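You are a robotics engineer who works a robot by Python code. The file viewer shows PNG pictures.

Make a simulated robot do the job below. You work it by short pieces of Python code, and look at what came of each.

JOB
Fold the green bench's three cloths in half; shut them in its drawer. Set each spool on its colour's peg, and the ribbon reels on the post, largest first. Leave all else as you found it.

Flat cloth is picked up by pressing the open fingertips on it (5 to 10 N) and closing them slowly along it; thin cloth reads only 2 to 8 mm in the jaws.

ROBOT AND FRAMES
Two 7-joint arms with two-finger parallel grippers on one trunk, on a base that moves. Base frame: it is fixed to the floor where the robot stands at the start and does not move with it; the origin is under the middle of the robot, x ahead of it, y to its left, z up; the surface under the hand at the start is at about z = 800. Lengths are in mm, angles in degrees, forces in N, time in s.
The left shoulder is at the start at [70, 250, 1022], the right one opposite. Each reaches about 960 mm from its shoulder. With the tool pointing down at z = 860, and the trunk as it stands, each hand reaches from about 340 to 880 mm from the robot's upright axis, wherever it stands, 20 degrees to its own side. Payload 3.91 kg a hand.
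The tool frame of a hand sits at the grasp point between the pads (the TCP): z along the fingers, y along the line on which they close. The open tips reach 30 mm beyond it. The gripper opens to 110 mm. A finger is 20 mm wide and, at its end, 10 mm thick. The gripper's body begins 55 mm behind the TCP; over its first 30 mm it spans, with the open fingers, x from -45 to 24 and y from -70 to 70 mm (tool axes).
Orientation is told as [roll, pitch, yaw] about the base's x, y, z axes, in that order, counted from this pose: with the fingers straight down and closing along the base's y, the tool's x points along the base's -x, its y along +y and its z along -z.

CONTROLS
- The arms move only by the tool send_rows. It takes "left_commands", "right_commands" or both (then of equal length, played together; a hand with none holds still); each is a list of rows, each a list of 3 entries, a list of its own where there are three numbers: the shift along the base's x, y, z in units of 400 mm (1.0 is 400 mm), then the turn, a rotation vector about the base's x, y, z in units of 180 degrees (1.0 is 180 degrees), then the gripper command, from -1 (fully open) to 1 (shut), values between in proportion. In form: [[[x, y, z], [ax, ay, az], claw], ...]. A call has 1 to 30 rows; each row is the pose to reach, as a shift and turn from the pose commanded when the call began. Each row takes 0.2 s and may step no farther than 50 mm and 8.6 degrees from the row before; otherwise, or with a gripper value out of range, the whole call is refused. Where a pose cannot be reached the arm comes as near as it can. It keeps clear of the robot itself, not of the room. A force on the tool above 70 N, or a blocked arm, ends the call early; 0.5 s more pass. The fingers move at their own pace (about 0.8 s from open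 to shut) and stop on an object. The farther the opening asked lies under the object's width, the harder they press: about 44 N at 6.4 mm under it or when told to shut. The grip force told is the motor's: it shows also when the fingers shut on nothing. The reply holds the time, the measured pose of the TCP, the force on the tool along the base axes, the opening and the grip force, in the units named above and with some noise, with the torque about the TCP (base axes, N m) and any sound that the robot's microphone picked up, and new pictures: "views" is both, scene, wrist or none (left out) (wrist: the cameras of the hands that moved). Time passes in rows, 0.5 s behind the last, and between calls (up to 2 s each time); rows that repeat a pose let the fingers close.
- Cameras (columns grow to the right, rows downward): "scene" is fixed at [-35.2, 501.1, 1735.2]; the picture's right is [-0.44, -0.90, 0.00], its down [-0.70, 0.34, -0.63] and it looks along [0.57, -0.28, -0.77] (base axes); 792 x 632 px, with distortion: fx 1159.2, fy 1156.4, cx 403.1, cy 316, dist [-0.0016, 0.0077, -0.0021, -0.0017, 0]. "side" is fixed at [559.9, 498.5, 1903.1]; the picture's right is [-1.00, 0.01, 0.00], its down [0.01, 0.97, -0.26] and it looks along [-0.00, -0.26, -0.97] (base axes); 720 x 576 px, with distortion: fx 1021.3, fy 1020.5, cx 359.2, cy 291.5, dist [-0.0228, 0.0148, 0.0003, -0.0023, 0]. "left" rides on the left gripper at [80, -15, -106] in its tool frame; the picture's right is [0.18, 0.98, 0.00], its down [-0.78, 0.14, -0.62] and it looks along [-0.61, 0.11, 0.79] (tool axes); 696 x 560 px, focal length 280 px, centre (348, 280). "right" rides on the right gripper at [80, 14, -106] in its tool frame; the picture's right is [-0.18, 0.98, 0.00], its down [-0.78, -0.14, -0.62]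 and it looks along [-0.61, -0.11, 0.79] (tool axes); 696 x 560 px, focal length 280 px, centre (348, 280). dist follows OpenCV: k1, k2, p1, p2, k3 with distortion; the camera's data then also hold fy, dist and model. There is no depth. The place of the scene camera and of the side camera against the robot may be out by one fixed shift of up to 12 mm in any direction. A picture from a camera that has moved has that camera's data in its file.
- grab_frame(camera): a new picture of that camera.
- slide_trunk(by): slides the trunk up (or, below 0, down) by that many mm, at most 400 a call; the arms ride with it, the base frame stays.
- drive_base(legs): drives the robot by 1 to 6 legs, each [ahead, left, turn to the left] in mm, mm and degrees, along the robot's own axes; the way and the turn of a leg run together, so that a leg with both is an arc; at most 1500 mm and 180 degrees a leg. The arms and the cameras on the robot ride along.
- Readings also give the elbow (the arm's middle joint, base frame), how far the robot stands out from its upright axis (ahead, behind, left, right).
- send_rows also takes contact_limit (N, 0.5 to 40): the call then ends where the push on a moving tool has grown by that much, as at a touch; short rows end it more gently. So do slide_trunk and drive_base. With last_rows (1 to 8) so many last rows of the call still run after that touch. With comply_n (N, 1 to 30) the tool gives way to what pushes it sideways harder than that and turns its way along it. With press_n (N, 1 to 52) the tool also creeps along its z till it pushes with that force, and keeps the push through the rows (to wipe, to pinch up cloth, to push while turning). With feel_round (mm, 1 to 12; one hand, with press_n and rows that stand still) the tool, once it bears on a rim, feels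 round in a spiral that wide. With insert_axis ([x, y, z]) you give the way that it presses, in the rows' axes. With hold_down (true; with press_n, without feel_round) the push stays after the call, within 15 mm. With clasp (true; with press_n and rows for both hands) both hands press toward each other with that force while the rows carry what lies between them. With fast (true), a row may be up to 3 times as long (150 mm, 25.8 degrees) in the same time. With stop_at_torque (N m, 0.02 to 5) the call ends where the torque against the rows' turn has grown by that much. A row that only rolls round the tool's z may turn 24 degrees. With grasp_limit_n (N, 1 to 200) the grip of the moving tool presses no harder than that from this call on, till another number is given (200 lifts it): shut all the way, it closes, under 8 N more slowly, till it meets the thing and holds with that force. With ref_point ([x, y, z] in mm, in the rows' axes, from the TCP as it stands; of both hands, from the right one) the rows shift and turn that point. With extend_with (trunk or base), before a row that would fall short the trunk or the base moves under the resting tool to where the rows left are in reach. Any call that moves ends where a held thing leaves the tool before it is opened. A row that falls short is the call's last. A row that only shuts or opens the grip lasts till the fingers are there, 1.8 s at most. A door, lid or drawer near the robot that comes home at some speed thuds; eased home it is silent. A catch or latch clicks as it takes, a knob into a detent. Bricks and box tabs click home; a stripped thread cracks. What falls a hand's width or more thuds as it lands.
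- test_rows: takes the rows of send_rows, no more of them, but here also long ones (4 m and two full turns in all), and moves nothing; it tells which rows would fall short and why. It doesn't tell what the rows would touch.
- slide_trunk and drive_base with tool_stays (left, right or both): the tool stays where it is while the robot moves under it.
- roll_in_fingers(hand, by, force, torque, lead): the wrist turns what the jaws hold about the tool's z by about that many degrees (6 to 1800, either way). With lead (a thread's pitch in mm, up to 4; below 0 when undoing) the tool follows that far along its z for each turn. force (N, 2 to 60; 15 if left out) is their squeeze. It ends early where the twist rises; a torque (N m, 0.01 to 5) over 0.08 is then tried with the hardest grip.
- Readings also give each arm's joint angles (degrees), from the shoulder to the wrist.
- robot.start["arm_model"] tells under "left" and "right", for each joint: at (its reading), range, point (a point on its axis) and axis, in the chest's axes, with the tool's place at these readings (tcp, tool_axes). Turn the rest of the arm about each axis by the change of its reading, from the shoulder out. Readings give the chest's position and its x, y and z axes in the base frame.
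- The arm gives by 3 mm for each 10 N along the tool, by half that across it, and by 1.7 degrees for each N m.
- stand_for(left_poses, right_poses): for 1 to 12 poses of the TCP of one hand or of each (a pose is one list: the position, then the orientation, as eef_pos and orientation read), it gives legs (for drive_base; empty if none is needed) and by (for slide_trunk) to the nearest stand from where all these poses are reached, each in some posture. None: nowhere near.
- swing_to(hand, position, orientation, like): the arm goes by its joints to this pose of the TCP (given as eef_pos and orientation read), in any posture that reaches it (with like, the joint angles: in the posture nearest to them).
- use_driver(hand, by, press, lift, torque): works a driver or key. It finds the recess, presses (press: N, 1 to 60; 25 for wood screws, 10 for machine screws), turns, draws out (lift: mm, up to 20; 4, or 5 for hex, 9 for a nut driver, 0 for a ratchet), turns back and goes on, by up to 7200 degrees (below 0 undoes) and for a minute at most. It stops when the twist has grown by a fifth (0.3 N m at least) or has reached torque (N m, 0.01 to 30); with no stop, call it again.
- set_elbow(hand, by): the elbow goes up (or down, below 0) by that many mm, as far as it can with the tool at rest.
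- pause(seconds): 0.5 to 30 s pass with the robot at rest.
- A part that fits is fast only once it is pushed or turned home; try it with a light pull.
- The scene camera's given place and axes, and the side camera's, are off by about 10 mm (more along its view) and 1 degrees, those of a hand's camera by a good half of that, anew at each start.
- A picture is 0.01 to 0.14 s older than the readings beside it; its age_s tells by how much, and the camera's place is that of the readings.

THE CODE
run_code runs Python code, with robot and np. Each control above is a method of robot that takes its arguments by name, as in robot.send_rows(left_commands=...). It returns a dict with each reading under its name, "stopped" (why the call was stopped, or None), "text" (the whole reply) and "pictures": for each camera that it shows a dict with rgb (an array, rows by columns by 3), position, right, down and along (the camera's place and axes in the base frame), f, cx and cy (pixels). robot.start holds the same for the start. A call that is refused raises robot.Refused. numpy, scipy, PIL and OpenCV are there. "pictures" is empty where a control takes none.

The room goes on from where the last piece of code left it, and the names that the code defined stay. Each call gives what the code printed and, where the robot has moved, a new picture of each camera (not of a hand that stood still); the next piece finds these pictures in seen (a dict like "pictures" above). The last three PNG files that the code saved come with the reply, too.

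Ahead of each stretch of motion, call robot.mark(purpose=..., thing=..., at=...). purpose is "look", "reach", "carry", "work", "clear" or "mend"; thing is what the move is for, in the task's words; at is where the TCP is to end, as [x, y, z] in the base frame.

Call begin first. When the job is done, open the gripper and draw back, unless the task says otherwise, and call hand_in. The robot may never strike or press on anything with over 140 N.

Request:
begin()

```text
The code runs in /workdir/runs/start0.
clock: 0.0
left_eef_pos: [467.2, 430.1, 902.2]
left_orientation: [0.0, 0.0, 0.2]
left_ft_force: [0.0, 0.0, 0.0]
left_wrist_torque: [0.0, 0.0, 0.0]
left_gripper_width: 109.9
left_finger_force: 0.1
left_joint angles: [-24.6, 111.6, 24.3, 116.8, 106.7, -79.5, 34.6]
left_elbow: [151.1, 619.0, 1154.9]
right_eef_pos: [501.4, -7.1, 932.6]
right_orientation: [0.2, -0.3, 0.1]
right_ft_force: [0.0, 0.0, 0.0]
right_wrist_torque: [0.0, 0.0, 0.0]
right_gripper_width: 109.9
right_finger_force: 0.0
right_joint angles: [96.7, 20.7, -82.2, 105.2, -81.7, 97.8, -94.6]
right_elbow: [448.1, -373.1, 1069.0]
trunk travel left (down, up): [-457.0, 483.0]
robot x, y, heading: [1.1, -0.9, -0.5]
stands out: [550.0, 290.0, 700.0, 440.0]
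chest position: [3.6, 1.5, 1021.4]
chest axes: [[1.0, 0.0, -0.0034], [0.0, 1.0, -0.0014], [0.0034, 0.0014, 1.0]]
at 0 s; pictures: scene, right, left, side
```

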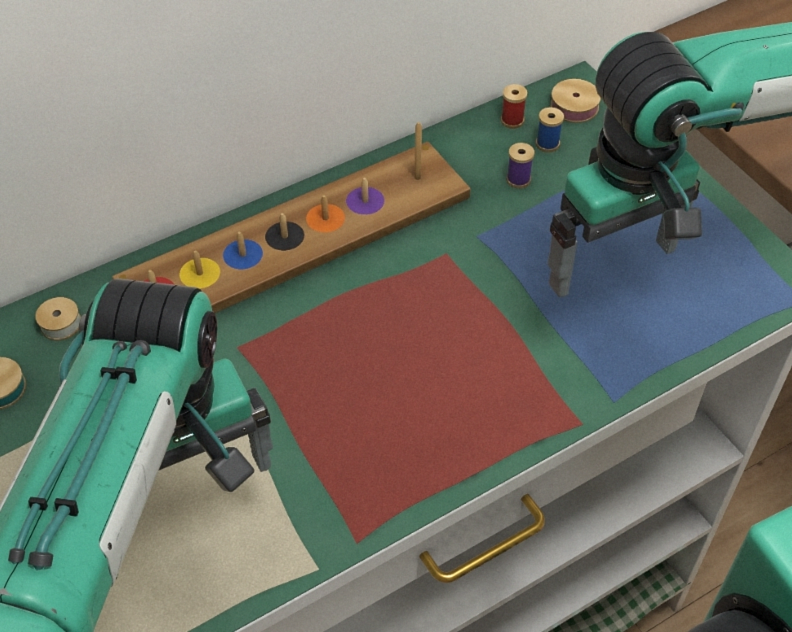

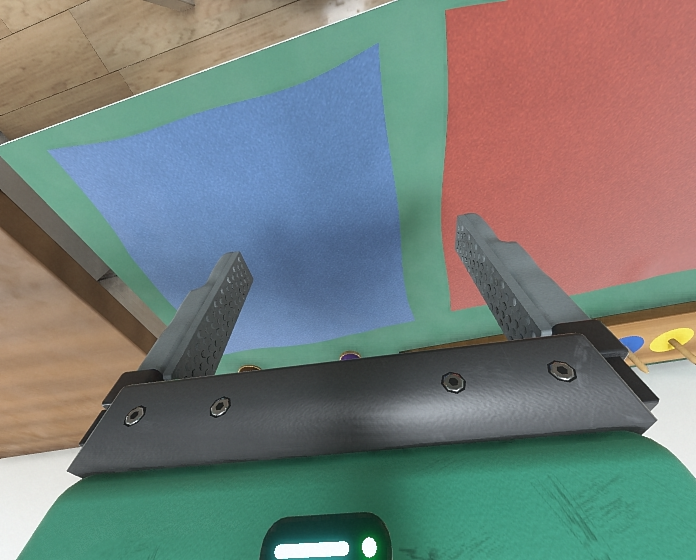

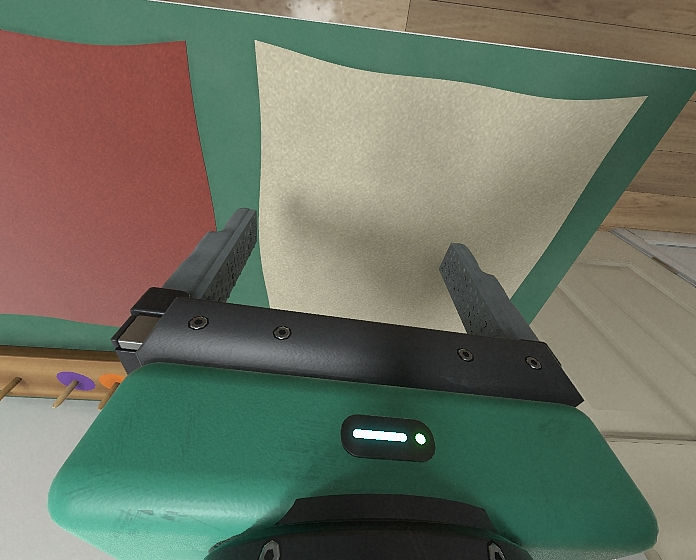

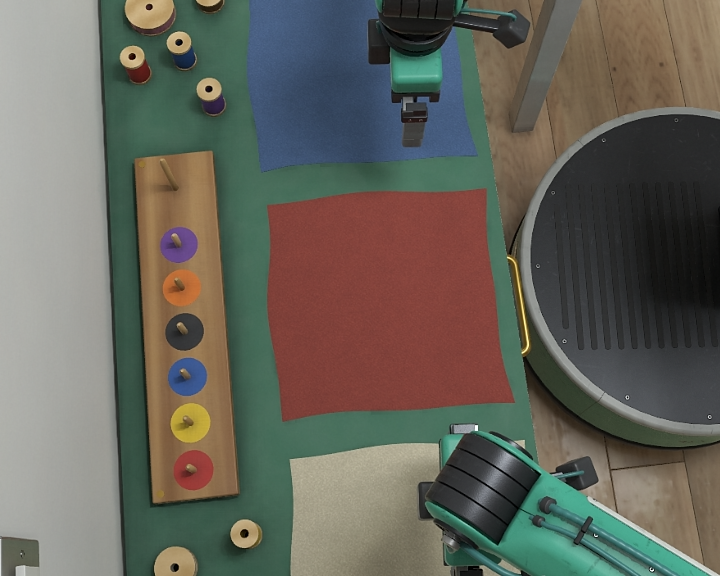

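```python
import numpy as np, cv2, json
from PIL import Image
S=robot.start
print(S.keys())
for k,p in S['pictures'].items():
    print(k,{kk:(vv if kk!='rgb' else vv.shape) for kk,vv in p.items()})
print(S['arm_model'])
print(S['text'])
def save(p,name,box=None,sc=2):
    im=p['rgb'] if isinstance(p,dict) else p
    im=np.asarray(im).astype(np.uint8)
    if box is not None:
        im=im[box[1]:box[3],box[0]:box[2]]
    im=cv2.resize(im,None,fx=sc,fy=sc,interpolation=cv2.INTER_CUBIC)
    Image.fromarray(im).save(name)
save(S['pictures']['scene'],'a.png',sc=2)
save(S['pictures']['side'],'b.png',sc=2)
```

```text
dict_keys(['stopped', 'text', 'clock', 'left_eef_pos', 'left_orientation', 'left_ft_force', 'left_wrist_torque', 'left_gripper_width', 'left_finger_force', 'left_joint angles', 'left_elbow', 'right_eef_pos', 'right_orientation', 'right_ft_force', 'right_wrist_torque', 'right_gripper_width', 'right_finger_force', 'right_joint angles', 'right_elbow', 'trunk travel left (down, up)', 'robot x, y, heading', 'stands out', 'chest position', 'chest axes', 'pictures', 'arm_model'])
scene {'position': array([ -35.2,  501.1, 1735.2]), 'right': array([-0.4384, -0.8988,  0.    ]), 'down': array([-0.6962,  0.3396, -0.6324]), 'along': array([ 0.5684, -0.2773, -0.7746]), 'f': 1159.2, 'cx': 403.1, 'cy': 316.0, 'fy': 1156.4, 'dist': array([-0.0016,  0.0077, -0.0021, -0.0017,  0.    ]), 'model': 'radial', 'age_s': 0.027, 'rgb': (632, 792, 3)}
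right {'position': array([ 419.4,    6.3, 1038.1]), 'right': array([0.1768, 0.9842, 0.0041]), 'down': array([ 0.7714, -0.1412,  0.6205]), 'along': array([ 0.6113, -0.1064, -0.7842]), 'f': 280.2, 'cx': 348.0, 'cy': 280.0, 'age_s': 0.043, 'rgb': (560, 696, 3)}
left {'position': array([ 388.4,  414.4, 1008.8]), 'right': array([-0.1818,  0.9834, -0.0013]), 'down': array([0.7741, 0.1439, 0.6165]), 'along': array([ 0.6064,  0.1111, -0.7874]), 'f': 280.2, 'cx': 348.0, 'cy': 280.0, 'age_s': 0.015, 'rgb': (560, 696, 3)}
side {'position': array([ 559.9,  498.5, 1903.1]), 'right': array([-0.9999,  0.0143,  0.    ]), 'down': array([ 0.0138,  0.9664, -0.2566]), 'along': array([-0.0037, -0.2566, -0.9665]), 'f': 1021.3, 'cx': 359.2, 'cy': 291.5, 'fy': 1020.5, 'dist': array([-0.0228,  0.0148,  0.0003, -0.0023,  0.    ]), 'model': 'radial', 'age_s': 0.047, 'rgb': (576, 720, 3)}
{'left': {'at': [-24.63, 111.62, 24.34, 116.83, 106.66, -79.53, 34.61], 'range': [[-66.0, 170.0], [-23.0, 147.0], [-147.0, 147.0], [2.0, 144.0], [-164.0, 164.0], [-115.0, 115.0], [-172.0, 172.0]], 'point': [[66.5, 173.0, 0.8], [66.5, 248.6, 0.9], [84.8, 360.0, 41.3], [147.2, 617.2, 135.1], [255.1, 566.7, 119.8], [459.6, 427.1, 75.3], [460.0, 427.2, 20.3]], 'axis': [[0.0, -1.0, -0.0014], [0.9104, 0.0006, -0.4136], [-0.1524, -0.9291, -0.3368], [0.0249, 0.3371, -0.9411], [-0.8128, 0.5549, 0.1773], [-0.5647, -0.8253, -0.0059], [-0.007, -0.0024, 1.0]], 'slides': [False, False, False, False, False, False, False], 'tcp': [460.9, 427.5, -114.7], 'tool_axes': [[-1.0, -0.0041, -0.007], [-0.0041, 1.0, 0.0023], [0.007, 0.0024, -1.0]]}, 'right': {'at': [96.73, 20.67, -82.21, 105.16, -81.68, 97.77, -94.62], 'range': [[-66.0, 170.0], [-23.0, 147.0], [-147.0, 147.0], [2.0, 144.0], [-164.0, 164.0], [-115.0, 115.0], [-172.0, 172.0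]], 'point': [[66.5, -175.8, 0.3], [66.5, -251.4, 0.2], [178.0, -293.8, 13.7], [444.6, -374.1, 48.7], [473.3, -259.3, 68.7], [492.5, -11.0, 104.5], [493.2, -10.6, 49.5]], 'axis': [[0.0, -1.0, -0.0014], [0.1207, 0.0014, -0.9927], [0.9288, -0.3531, 0.1124], [-0.167, -0.1282, 0.9776], [0.0763, 0.9869, 0.1424], [-0.9968, 0.0788, -0.012], [0.0125, 0.0063, -0.9999]], 'slides': [False, False, False, False, False, False, False], 'tcp': [494.9, -9.8, -85.5], 'tool_axes': [[-0.9999, -0.0018, -0.0126], [-0.0019, 1.0, 0.0063], [0.0125, 0.0063, -0.9999]]}}
clock: 0.0
left_eef_pos: [467.2, 430.1, 902.2]
left_orientation: [0.0, 0.0, 0.2]
left_ft_force: [0.0, 0.0, 0.0]
left_wrist_torque: [0.0, 0.0, 0.0]
left_gripper_width: 109.9
left_finger_force: 0.1
left_joint angles: [-24.6, 111.6, 24.3, 116.8, 106.7, -79.5, 34.6]
left_elbow: [151.1, 619.0, 1154.9]
right_eef_pos: [501.4, -7.1, 932.6]
right_orientation: [0.2, -0.3, 0.1]
right_ft_force: [0.0, 0.0, 0.0]
right_wrist_torque: [0.0, 0.0, 0.0]
right_gripper_width: 109.9
right_finger_force: 0.0
right_joint angles: [96.7, 20.7, -82.2, 105.2, -81.7, 97.8, -94.6]
right_elbow: [448.1, -373.1, 1069.0]
trunk travel left (down, up): [-457.0, 483.0]
robot x, y, heading: [1.1, -0.9, -0.5]
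stands out: [550.0, 290.0, 700.0, 440.0]
chest position: [3.6, 1.5, 1021.4]
chest axes: [[1.0, 0.0, -0.0034], [0.0, 1.0, -0.0014], [0.0034, 0.0014, 1.0]]
at 0 s; pictures: a.png, b.png
```

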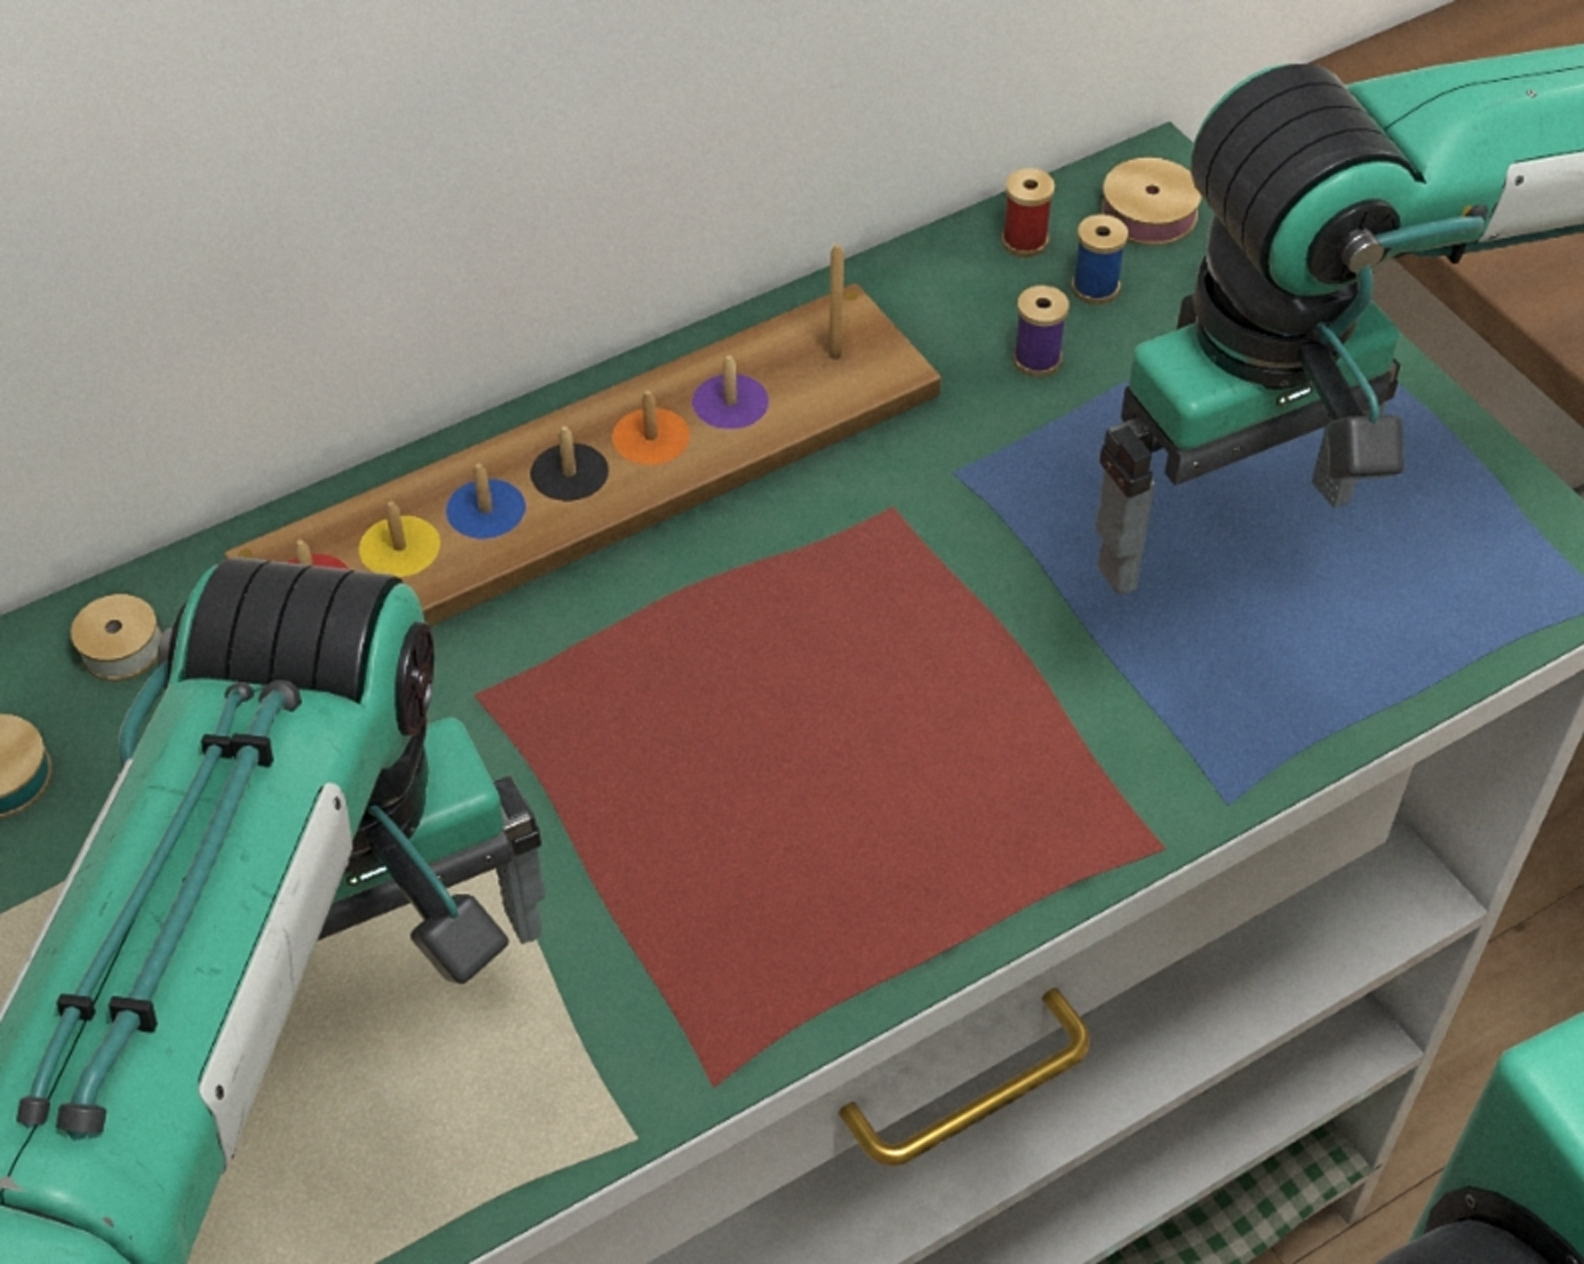

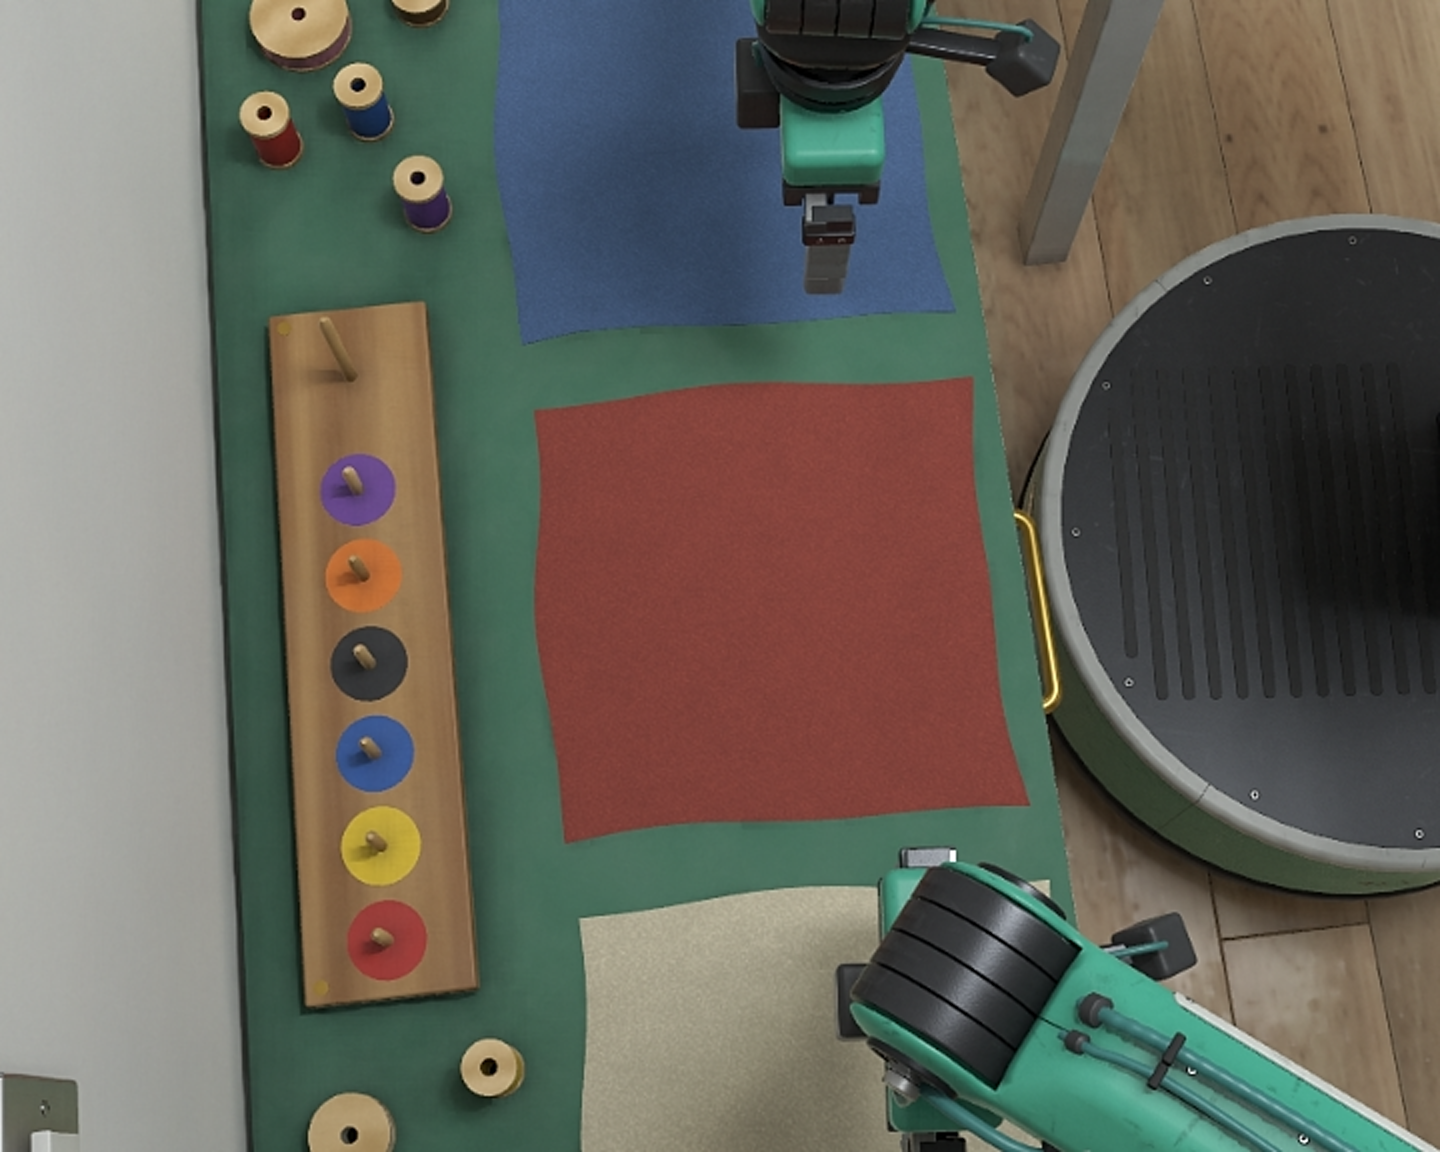

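```python
from scipy.spatial.transform import Rotation as Rot
from scipy.optimize import least_squares
def K_of(p):
    return np.array([[p['f'],0,p['cx']],[0,p.get('fy',p['f']),p['cy']],[0,0,1.]])
def R_of(p): return np.stack([p['right'],p['down'],p['along']],1)
def ray(p,uv):
    d=np.array(p.get('dist',np.zeros(5)),float)
    n=cv2.undistortPoints(np.array(uv,float).reshape(1,1,2),K_of(p),d).ravel()
    v=R_of(p)@np.array([n[0],n[1],1.]); return np.array(p['position'],float),v/np.linalg.norm(v)
def onz(p,uv,z):
    o,v=ray(p,uv); return o+v*(z-o[2])/v[2]
def proj(p,X):
    X=np.array(X,float).reshape(-1,3)
    c=(X-p['position'])@R_of(p)
    d=np.array(p.get('dist',np.zeros(5)),float)
    uv,_=cv2.projectPoints(c,np.zeros(3),np.zeros(3),K_of(p),d)
    return uv.reshape(-1,2)
def tri(*a):
    A=np.zeros((3,3));b=np.zeros(3);rs=[]
    for p,uv in a:
        o,v=ray(p,uv);M=np.eye(3)-np.outer(v,v);A+=M;b+=M@o;rs.append((o,M))
    X=np.linalg.solve(A,b)
    return X,[round(float(np.linalg.norm(M@(X-o))),1) for o,M in rs]
np.set_printoptions(precision=1,suppress=True,linewidth=160)
P0=S['pictures']; sc,sd=P0['scene'],P0['side']
def h(u,v): return ((u-0.5)/2,(v-0.5)/2)
pairs={'redFR':((893,508),(535,410)),'redNR':((1165,849),(972,377)),'redNL':((714,1086),(1029,804)),'redFL':((475,694),(566,843)),
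'blueFL':((955,474),(523,344)),'blueNL':((1230,803),(955,311)),'creamNR':((637,1139),(1050,880)),
'post_top':((837,250),(326,321)),'post_bot':((836,356),(351,377)),
'purple_top':((729,358),(348,472)),'red_sp':((1030,185),(264,113)),'blue_sp':((1102,232),(358,85)),'purp_sp':((1043,303),(418,177)),'mauve':((1152,189),(298,14)),
'grey':((114,626),(350,1135)),'boardNR':((939,379),(425,303)),'boardFR':((858,285),(270,318)),'boardFL':((226,553),(306,1005)),
'yellowpeg_top':((392,505),(371,838)),'red_top':((303,543),(378,935))}
for k,(a,b) in pairs.items():
    X,e=tri((sc,h(*a)),(sd,h(*b))); print(k,X,e,' sc@800',onz(sc,h(*a),800),' sd@800',onz(sd,h(*b),800))
save(P0['left'],'a.png',sc=2);save(P0['right'],'b.png',sc=2)
```

```text
redFR [652.6 121.9 870.4] [4.6, 4.6]  sc@800 [709.3  85.6 800. ]  sd@800 [659.3 101.4 800. ]
redNR [417.  105.9 868.3] [4.2, 4.2]  sc@800 [453.   69.8 800. ]  sd@800 [408.4  84.8 800. ]
redNL [398.7 337.3 867.1] [4.9, 4.9]  sc@800 [432.3 319.3 800. ]  sd@800 [388.7 332.2 800. ]
redFL [635.  353.6 868.9] [5.4, 5.4]  sc@800 [688.6 336.  800. ]  sd@800 [640.3 349.7 800. ]
blueFL [659.3  83.4 870.5] [5.2, 5.2]  sc@800 [716.8  43.2 800. ]  sd@800 [666.6  61.  800. ]
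blueNL [424.6  67.6 870.1] [4.8, 4.8]  sc@800 [462.2  26.8 800. ]  sd@800 [416.3  43.9 800. ]
creamNR [390.2 376.1 867.7] [5.2, 5.2]  sc@800 [423.4 360.7 800. ]  sd@800 [379.5 373.6 800. ]
post_top [748.6 106.  959.2] [4.2, 4.2]  sc@800 [910.6  19.4 800. ]  sd@800 [780.6  45.1 800. ]
post_bot [748.8 106.8 885.7] [5.3, 5.3]  sc@800 [829.1  60.6 800. ]  sd@800 [765.1  79.8 800. ]
purple_top [743.1 170.  916.3] [5.0, 5.0]  sc@800 [854.6 116.8 800. ]  sd@800 [764.9 137.2 800. ]
red_sp [795.  -33.6 914. ] [5.1, 5.1]  sc@800 [ 912.  -114.7  800. ]  sd@800 [822.3 -88.6 800. ]
blue_sp [745.3 -49.6 913.6] [4.9, 4.9]  sc@800 [ 854.8 -132.4  800. ]  sd@800 [ 766.9 -106.3  800. ]
purp_sp [711.9   5.1 912.8] [4.6, 4.6]  sc@800 [815.7 -69.  800. ]  sd@800 [729.6 -45.4 800. ]
mauve [ 783.9 -106.3  892.5] [5.7, 5.7]  sc@800 [ 875.7 -180.6  800. ]  sd@800 [ 804.7 -154.5  800. ]
grey [737.6 495.4 883.3] [5.3, 5.3]  sc@800 [813. 489. 800.]  sd@800 [752.2 500.9 800. ]
boardNR [710.7  65.4 885.1] [4.7, 4.7]  sc@800 [786.4  16.1 800. ]  sd@800 [723.6  34.7 800. ]
boardFR [793.5  71.6 884.7] [5.7, 5.7]  sc@800 [877.4  22.  800. ]  sd@800 [813.1  42.7 800. ]
boardFL [761.7 433.4 880.3] [5.1, 5.1]  sc@800 [836.5 421.5 800. ]  sd@800 [777.6 433.8 800. ]
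yellowpeg_top [726.7 355.7 912. ] [5.2, 5.2]  sc@800 [830.7 330.  800. ]  sd@800 [745.8 345.5 800. ]
red_top [722.  402.2 912.2] [5.6, 5.6]  sc@800 [825.4 382.2 800. ]  sd@800 [740.5 397.5 800. ]
at 0 s; pictures: a.png, b.png
```

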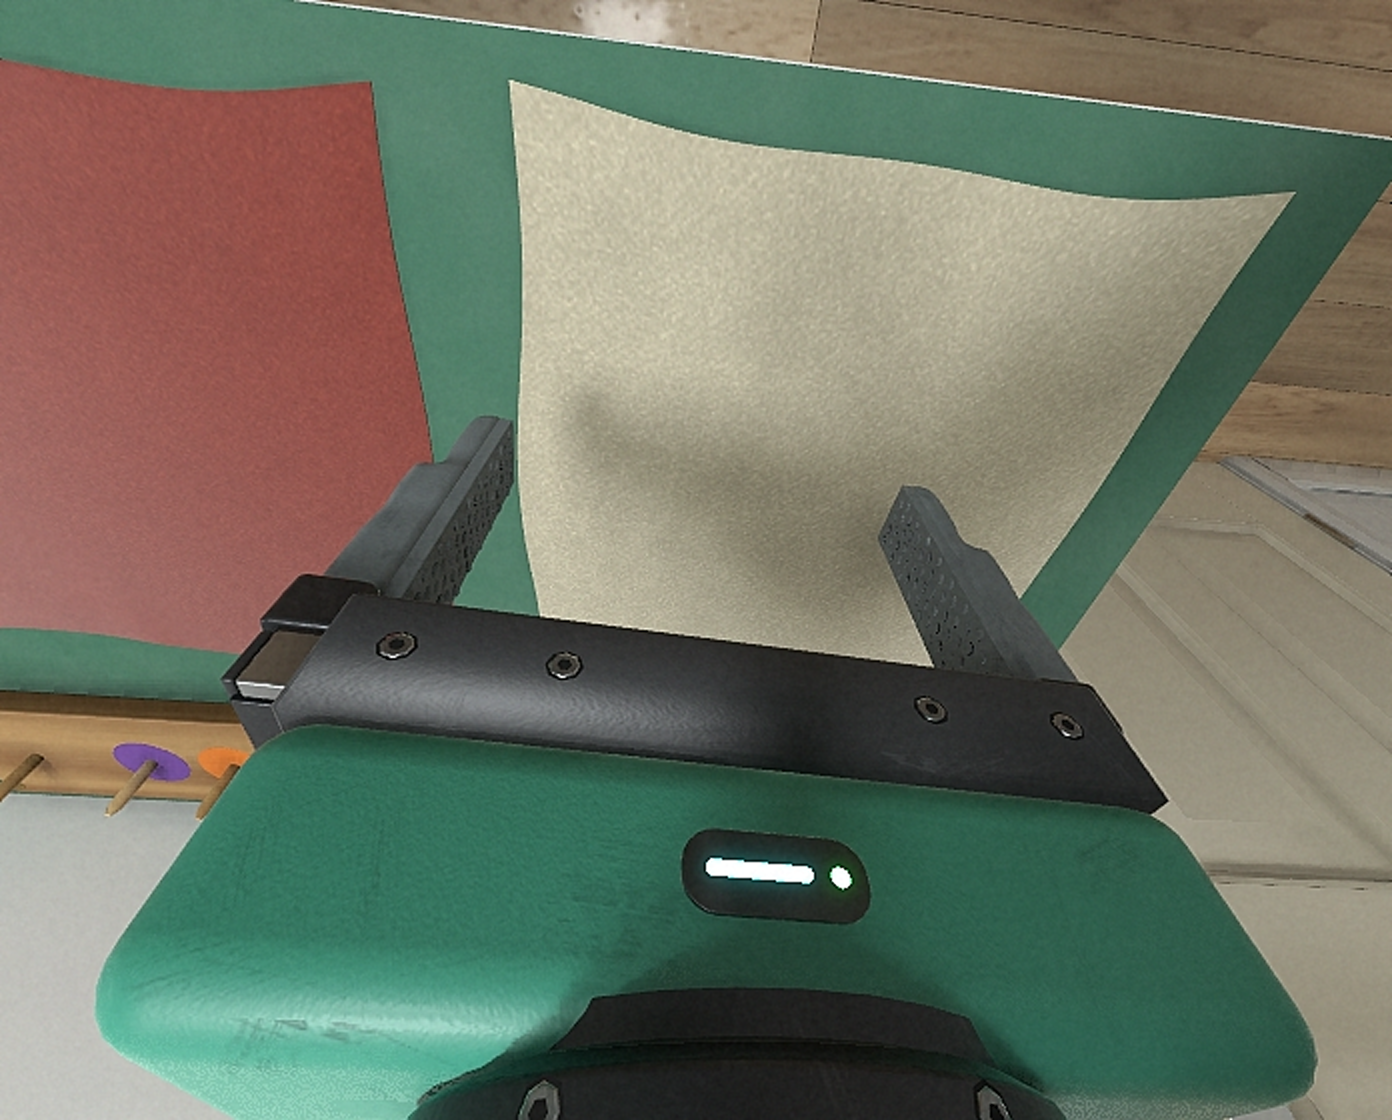

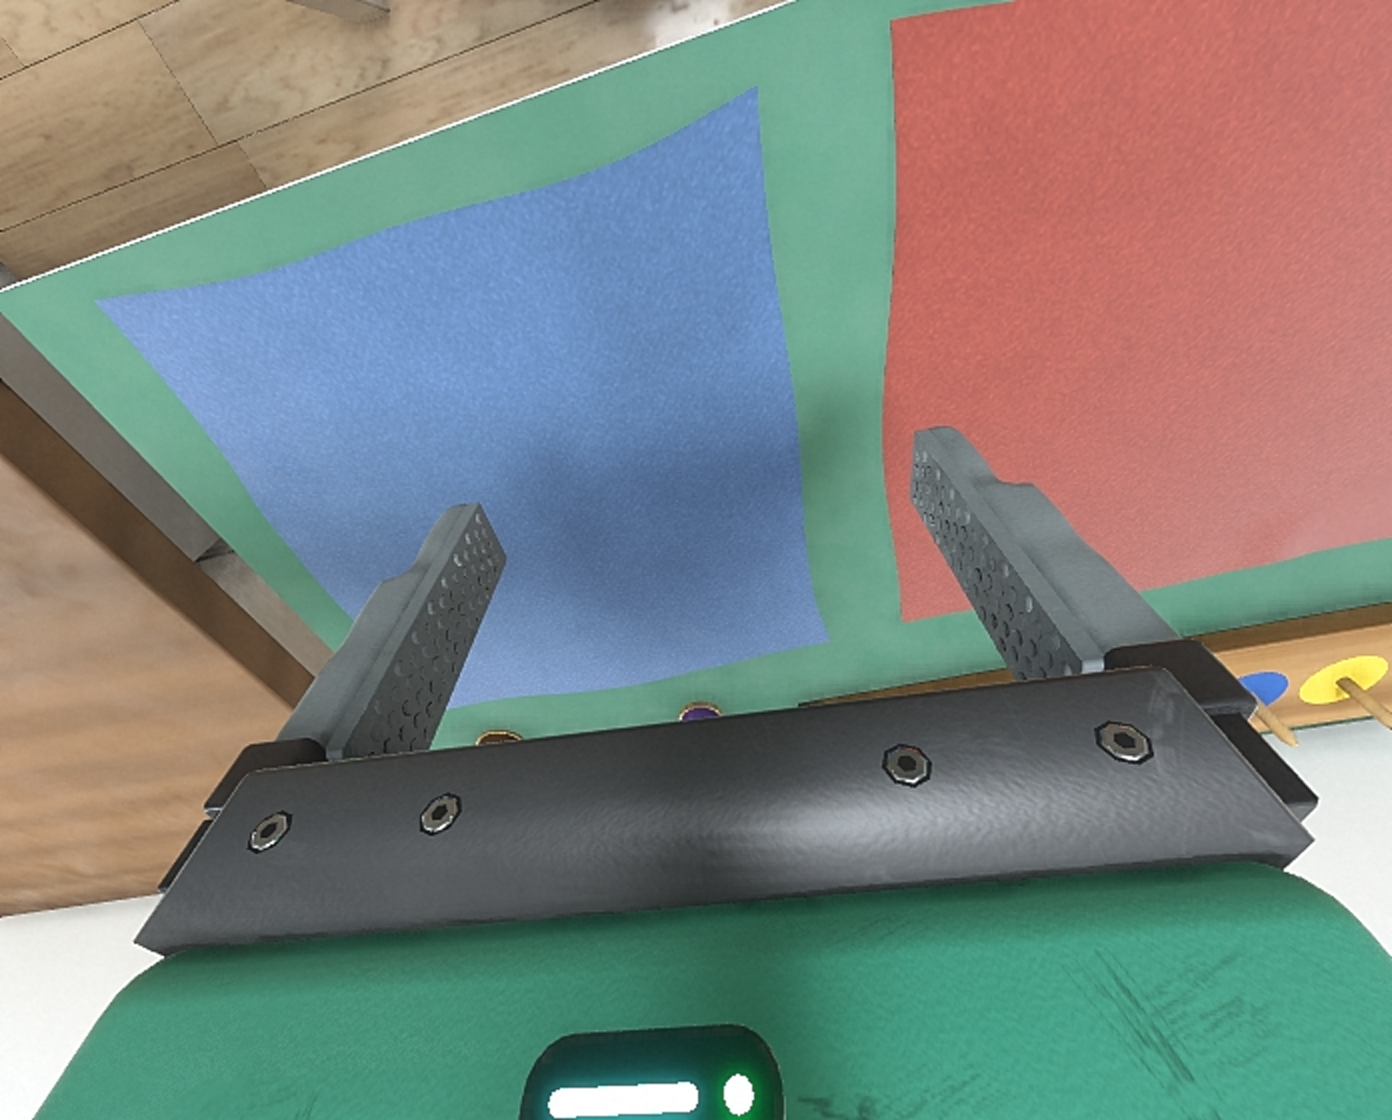

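```python
R0=np.diag([-1.,1,-1])
def Rtool(o): return Rot.from_euler('xyz',o,degrees=True).as_matrix()@R0
def toolpts(pos,o,pts): return np.array(pts,float)@Rtool(o).T+np.array(pos)
def tips(w):
    return [[x,s*(w/2+t),30] for s in(-1,1) for x in(-10,10) for t in (0,10)]
def overlay(p,X,name,box=None,sc=2,col=(255,0,255),labels=None):
    im=np.asarray(p['rgb']).astype(np.uint8); x0,y0=(box[0],box[1]) if box else (0,0)
    if box: im=im[box[1]:box[3],box[0]:box[2]]
    im=np.ascontiguousarray(cv2.resize(im,None,fx=sc,fy=sc,interpolation=cv2.INTER_CUBIC))
    if len(X):
      for i,(u,v) in enumerate(proj(p,X)):
        c=(int(round((u-x0+.5)*sc-.5)),int(round((v-y0+.5)*sc-.5)))
        if abs(c[0])<1e4 and abs(c[1])<1e4:
            cv2.circle(im,c,2,col,-1)
            if labels: cv2.putText(im,str(labels[i]),(c[0]+4,c[1]-4),0,0.45,col,1)
    Image.fromarray(im).save(name)
TL=toolpts(S['left_eef_pos'],S['left_orientation'],tips(110)); TR=toolpts(S['right_eef_pos'],S['right_orientation'],tips(110))
L,Rr=P0['left'],P0['right']
print(proj(L,TL)*2+.5);print(proj(Rr,TR)*2+.5)
print(proj(sc,TL)*2+.5);print(proj(sc,TR)*2+.5);print(proj(sd,TR)*2+.5)
for k,a,b,c in [('redNL',(371,82),(714,1086),(1029,804)),('creamNR',(510,80),(637,1139),(1050,880))]:
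    print(k,onz(L,h(*a),800),tri((L,h(*a)),(sc,h(*b))),tri((L,h(*a)),(sd,h(*c))))
for k,a,b,c in [('blueNL',(758,86),(1230,803),(955,311)),('blueFL',(829,641),(955,474),(523,344)),('redFR',(902,621),(893,508),(535,410)),('redNR',(891,20),(1165,849),(972,377))]:
    print(k,onz(Rr,h(*a),800),tri((Rr,h(*a)),(sc,h(*b))),tri((Rr,h(*a)),(sd,h(*c))))
overlay(sc,np.r_[TL,TR],'a.png'); overlay(sd,np.r_[TL,TR],'b.png')
```

```text
[[501.8 485.7]
 [465.1 480.1]
 [499.2 419.6]
 [459.4 413. ]
 [874.2 542.5]
 [905.4 547.2]
 [900.6 485.8]
 [934.1 491.3]]
[[526.9 549.4]
 [495.8 554.1]
 [501.2 493.6]
 [467.9 499. ]
 [898.  493.8]
 [934.6 488.3]
 [901.1 428.7]
 [940.8 422.2]]
[[ 546.8  972. ]
 [ 568.4  963.1]
 [ 564.6 1008.5]
 [ 586.4  999.4]
 [ 300.9 1072.8]
 [ 277.8 1082.3]
 [ 316.4 1111.8]
 [ 293.1 1121.5]]
[[1361.4  538. ]
 [1378.6  531.2]
 [1385.5  566.4]
 [1402.9  559.5]
 [1165.8  615.1]
 [1147.4  622.4]
 [1188.6  645.1]
 [1170.1  652.5]]
[[792.4  60. ]
 [791.9  43.6]
 [829.1  59.6]
 [828.5  43.2]
 [797.9 245.7]
 [798.4 263.1]
 [835.6 245.3]
 [836.2 262.6]]
redNL [396.5 321.7 800. ] (array([398.3, 338.2, 856.7]), [8.9, 8.9]) (array([394.8, 338. , 837.3]), [0.3, 0.3])
creamNR [388.9 360.5 800. ] (array([389.5, 374.2, 866.8]), [3.5, 3.5]) (array([389.9, 380.3, 871. ]), [1.8, 1.8])
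blueNL [415.3  28.3 800. ] (array([428.3,  36. , 839.6]), [16.7, 16.7]) (array([413.6,  31.4, 770.1]), [1.2, 1.2])
blueFL [681.4  42.7 800. ] (array([715.6,  42.8, 783.9]), [11.7, 11.7]) (array([671.7,  50.8, 800.5]), [10.8, 10.8])
redFR [672.   85.9 800. ] (array([700.1,  88.7, 791. ]), [13.2, 13.2]) (array([664.9,  92.6, 798.7]), [9.5, 9.5])
redNR [407.1  70.3 800. ] (array([422.4,  73.8, 829.9]), [17.7, 17.7]) (array([405.6,  76.4, 777.7]), [0.3, 0.3])
at 0 s; pictures: a.png, b.png
```

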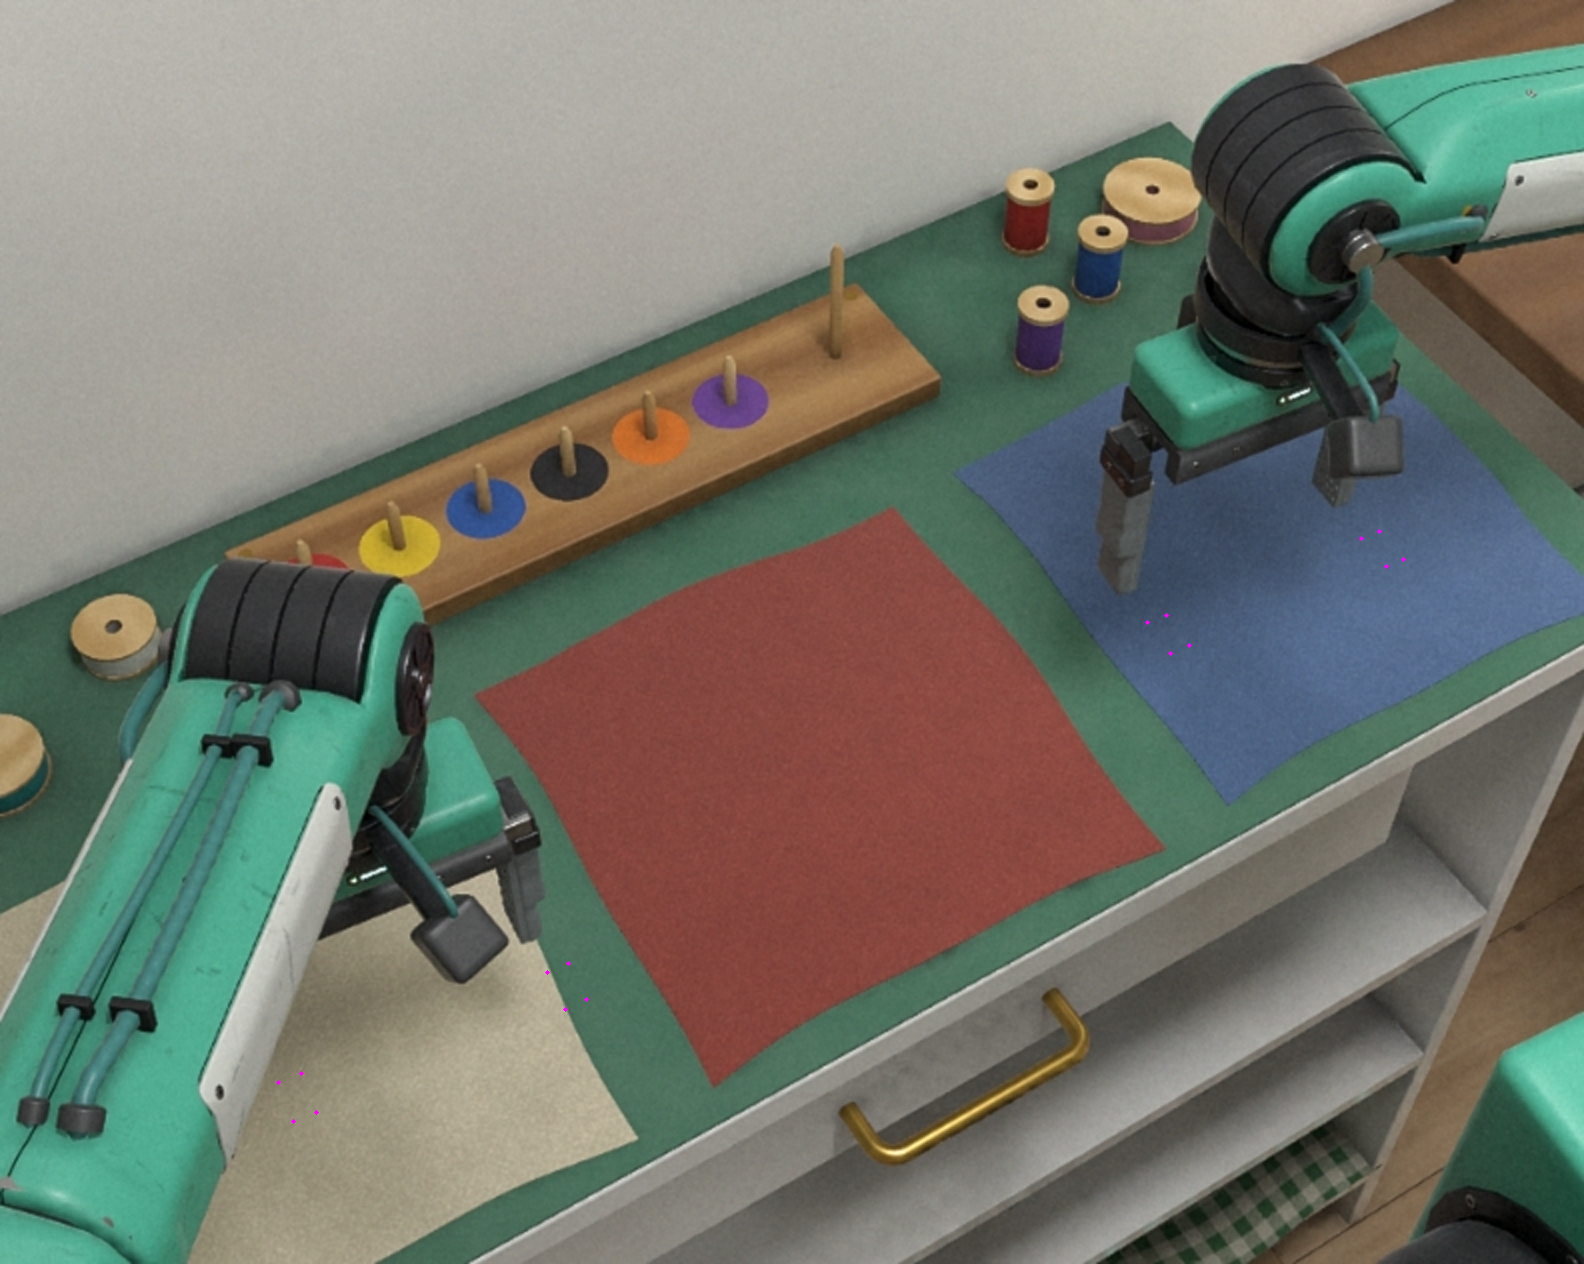

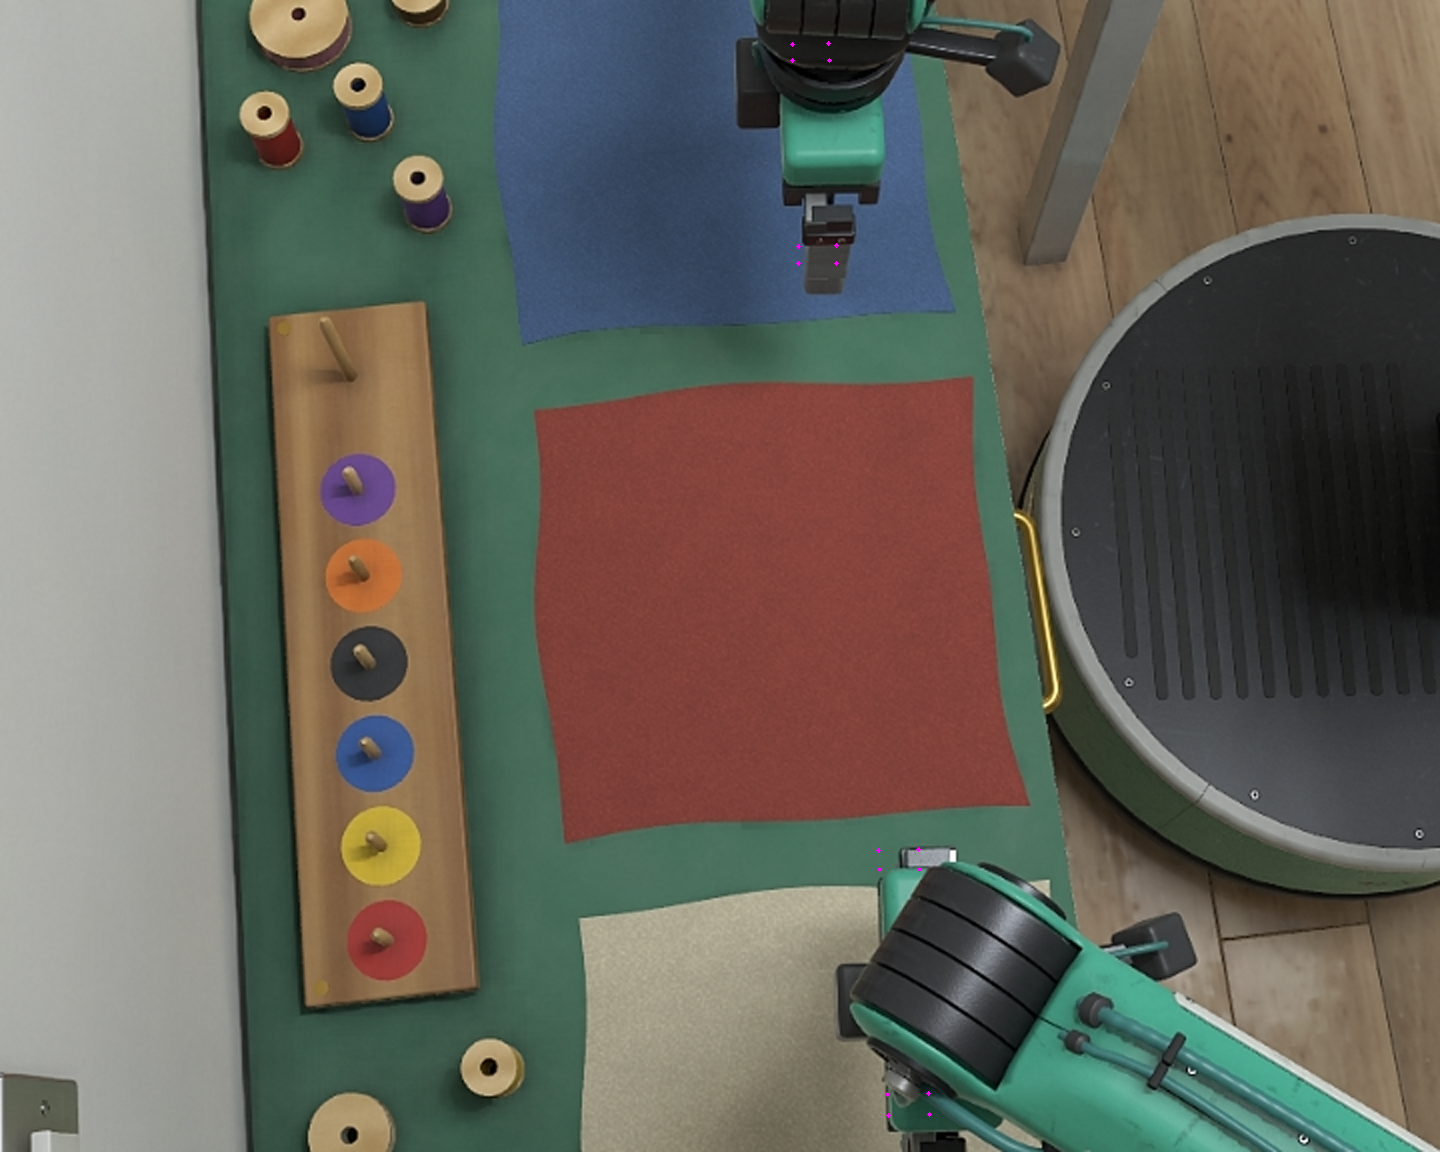

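```python
def zoom(p,box,sc,grid=10):
    im=np.asarray(p['rgb'] if isinstance(p,dict) else p).astype(np.uint8)
    x0,y0,x1,y1=box
    H,W=im.shape[:2]
    pad=200; imp=cv2.copyMakeBorder(im,pad,pad,pad,pad,cv2.BORDER_CONSTANT)
    c=imp[y0+pad:y1+pad,x0+pad:x1+pad]
    c=np.ascontiguousarray(cv2.resize(c,None,fx=sc,fy=sc,interpolation=cv2.INTER_CUBIC))
    if grid:
        for x in range((x0+grid-1)//grid*grid,x1,grid):
            u=int(round((x-x0+.5)*sc-.5)); cv2.line(c,(u,0),(u,8),(255,255,0),1); cv2.putText(c,str(x),(u-12,20),0,0.38,(255,255,0),1)
            for y in range((y0+grid-1)//grid*grid,y1,grid):
                v=int(round((y-y0+.5)*sc-.5)); cv2.circle(c,(u,v),1,(255,0,255),-1)
        for y in range((y0+grid-1)//grid*grid,y1,grid):
            v=int(round((y-y0+.5)*sc-.5)); cv2.line(c,(0,v),(8,v),(255,255,0),1); cv2.putText(c,str(y),(10,v+4),0,0.38,(255,255,0),1)
    return c
def sheet(ims,name,cols=2):
    H=max(i.shape[0] for i in ims);W=max(i.shape[1] for i in ims)
    rows=(len(ims)+cols-1)//cols
    out=np.zeros((rows*(H+4),cols*(W+4),3),np.uint8)
    for k,i in enumerate(ims):
        r,c=divmod(k,cols); out[r*(H+4):r*(H+4)+i.shape[0],c*(W+4):c*(W+4)+i.shape[1]]=i
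    Image.fromarray(out).save(name)
sheet([zoom(L,(200,195,280,275),8),zoom(L,(420,230,500,310),8),zoom(Rr,(190,235,270,315),8),zoom(Rr,(440,200,520,280),8)],'a.png')
sheet([zoom(sc,(225,400,305,480),8),zoom(sc,(525,225,605,305),8),zoom(sc,(635,190,715,270),8),zoom(sd,(375,80,455,160),8)],'b.png')
```

```text
at 0 s; pictures: a.png, b.png
```

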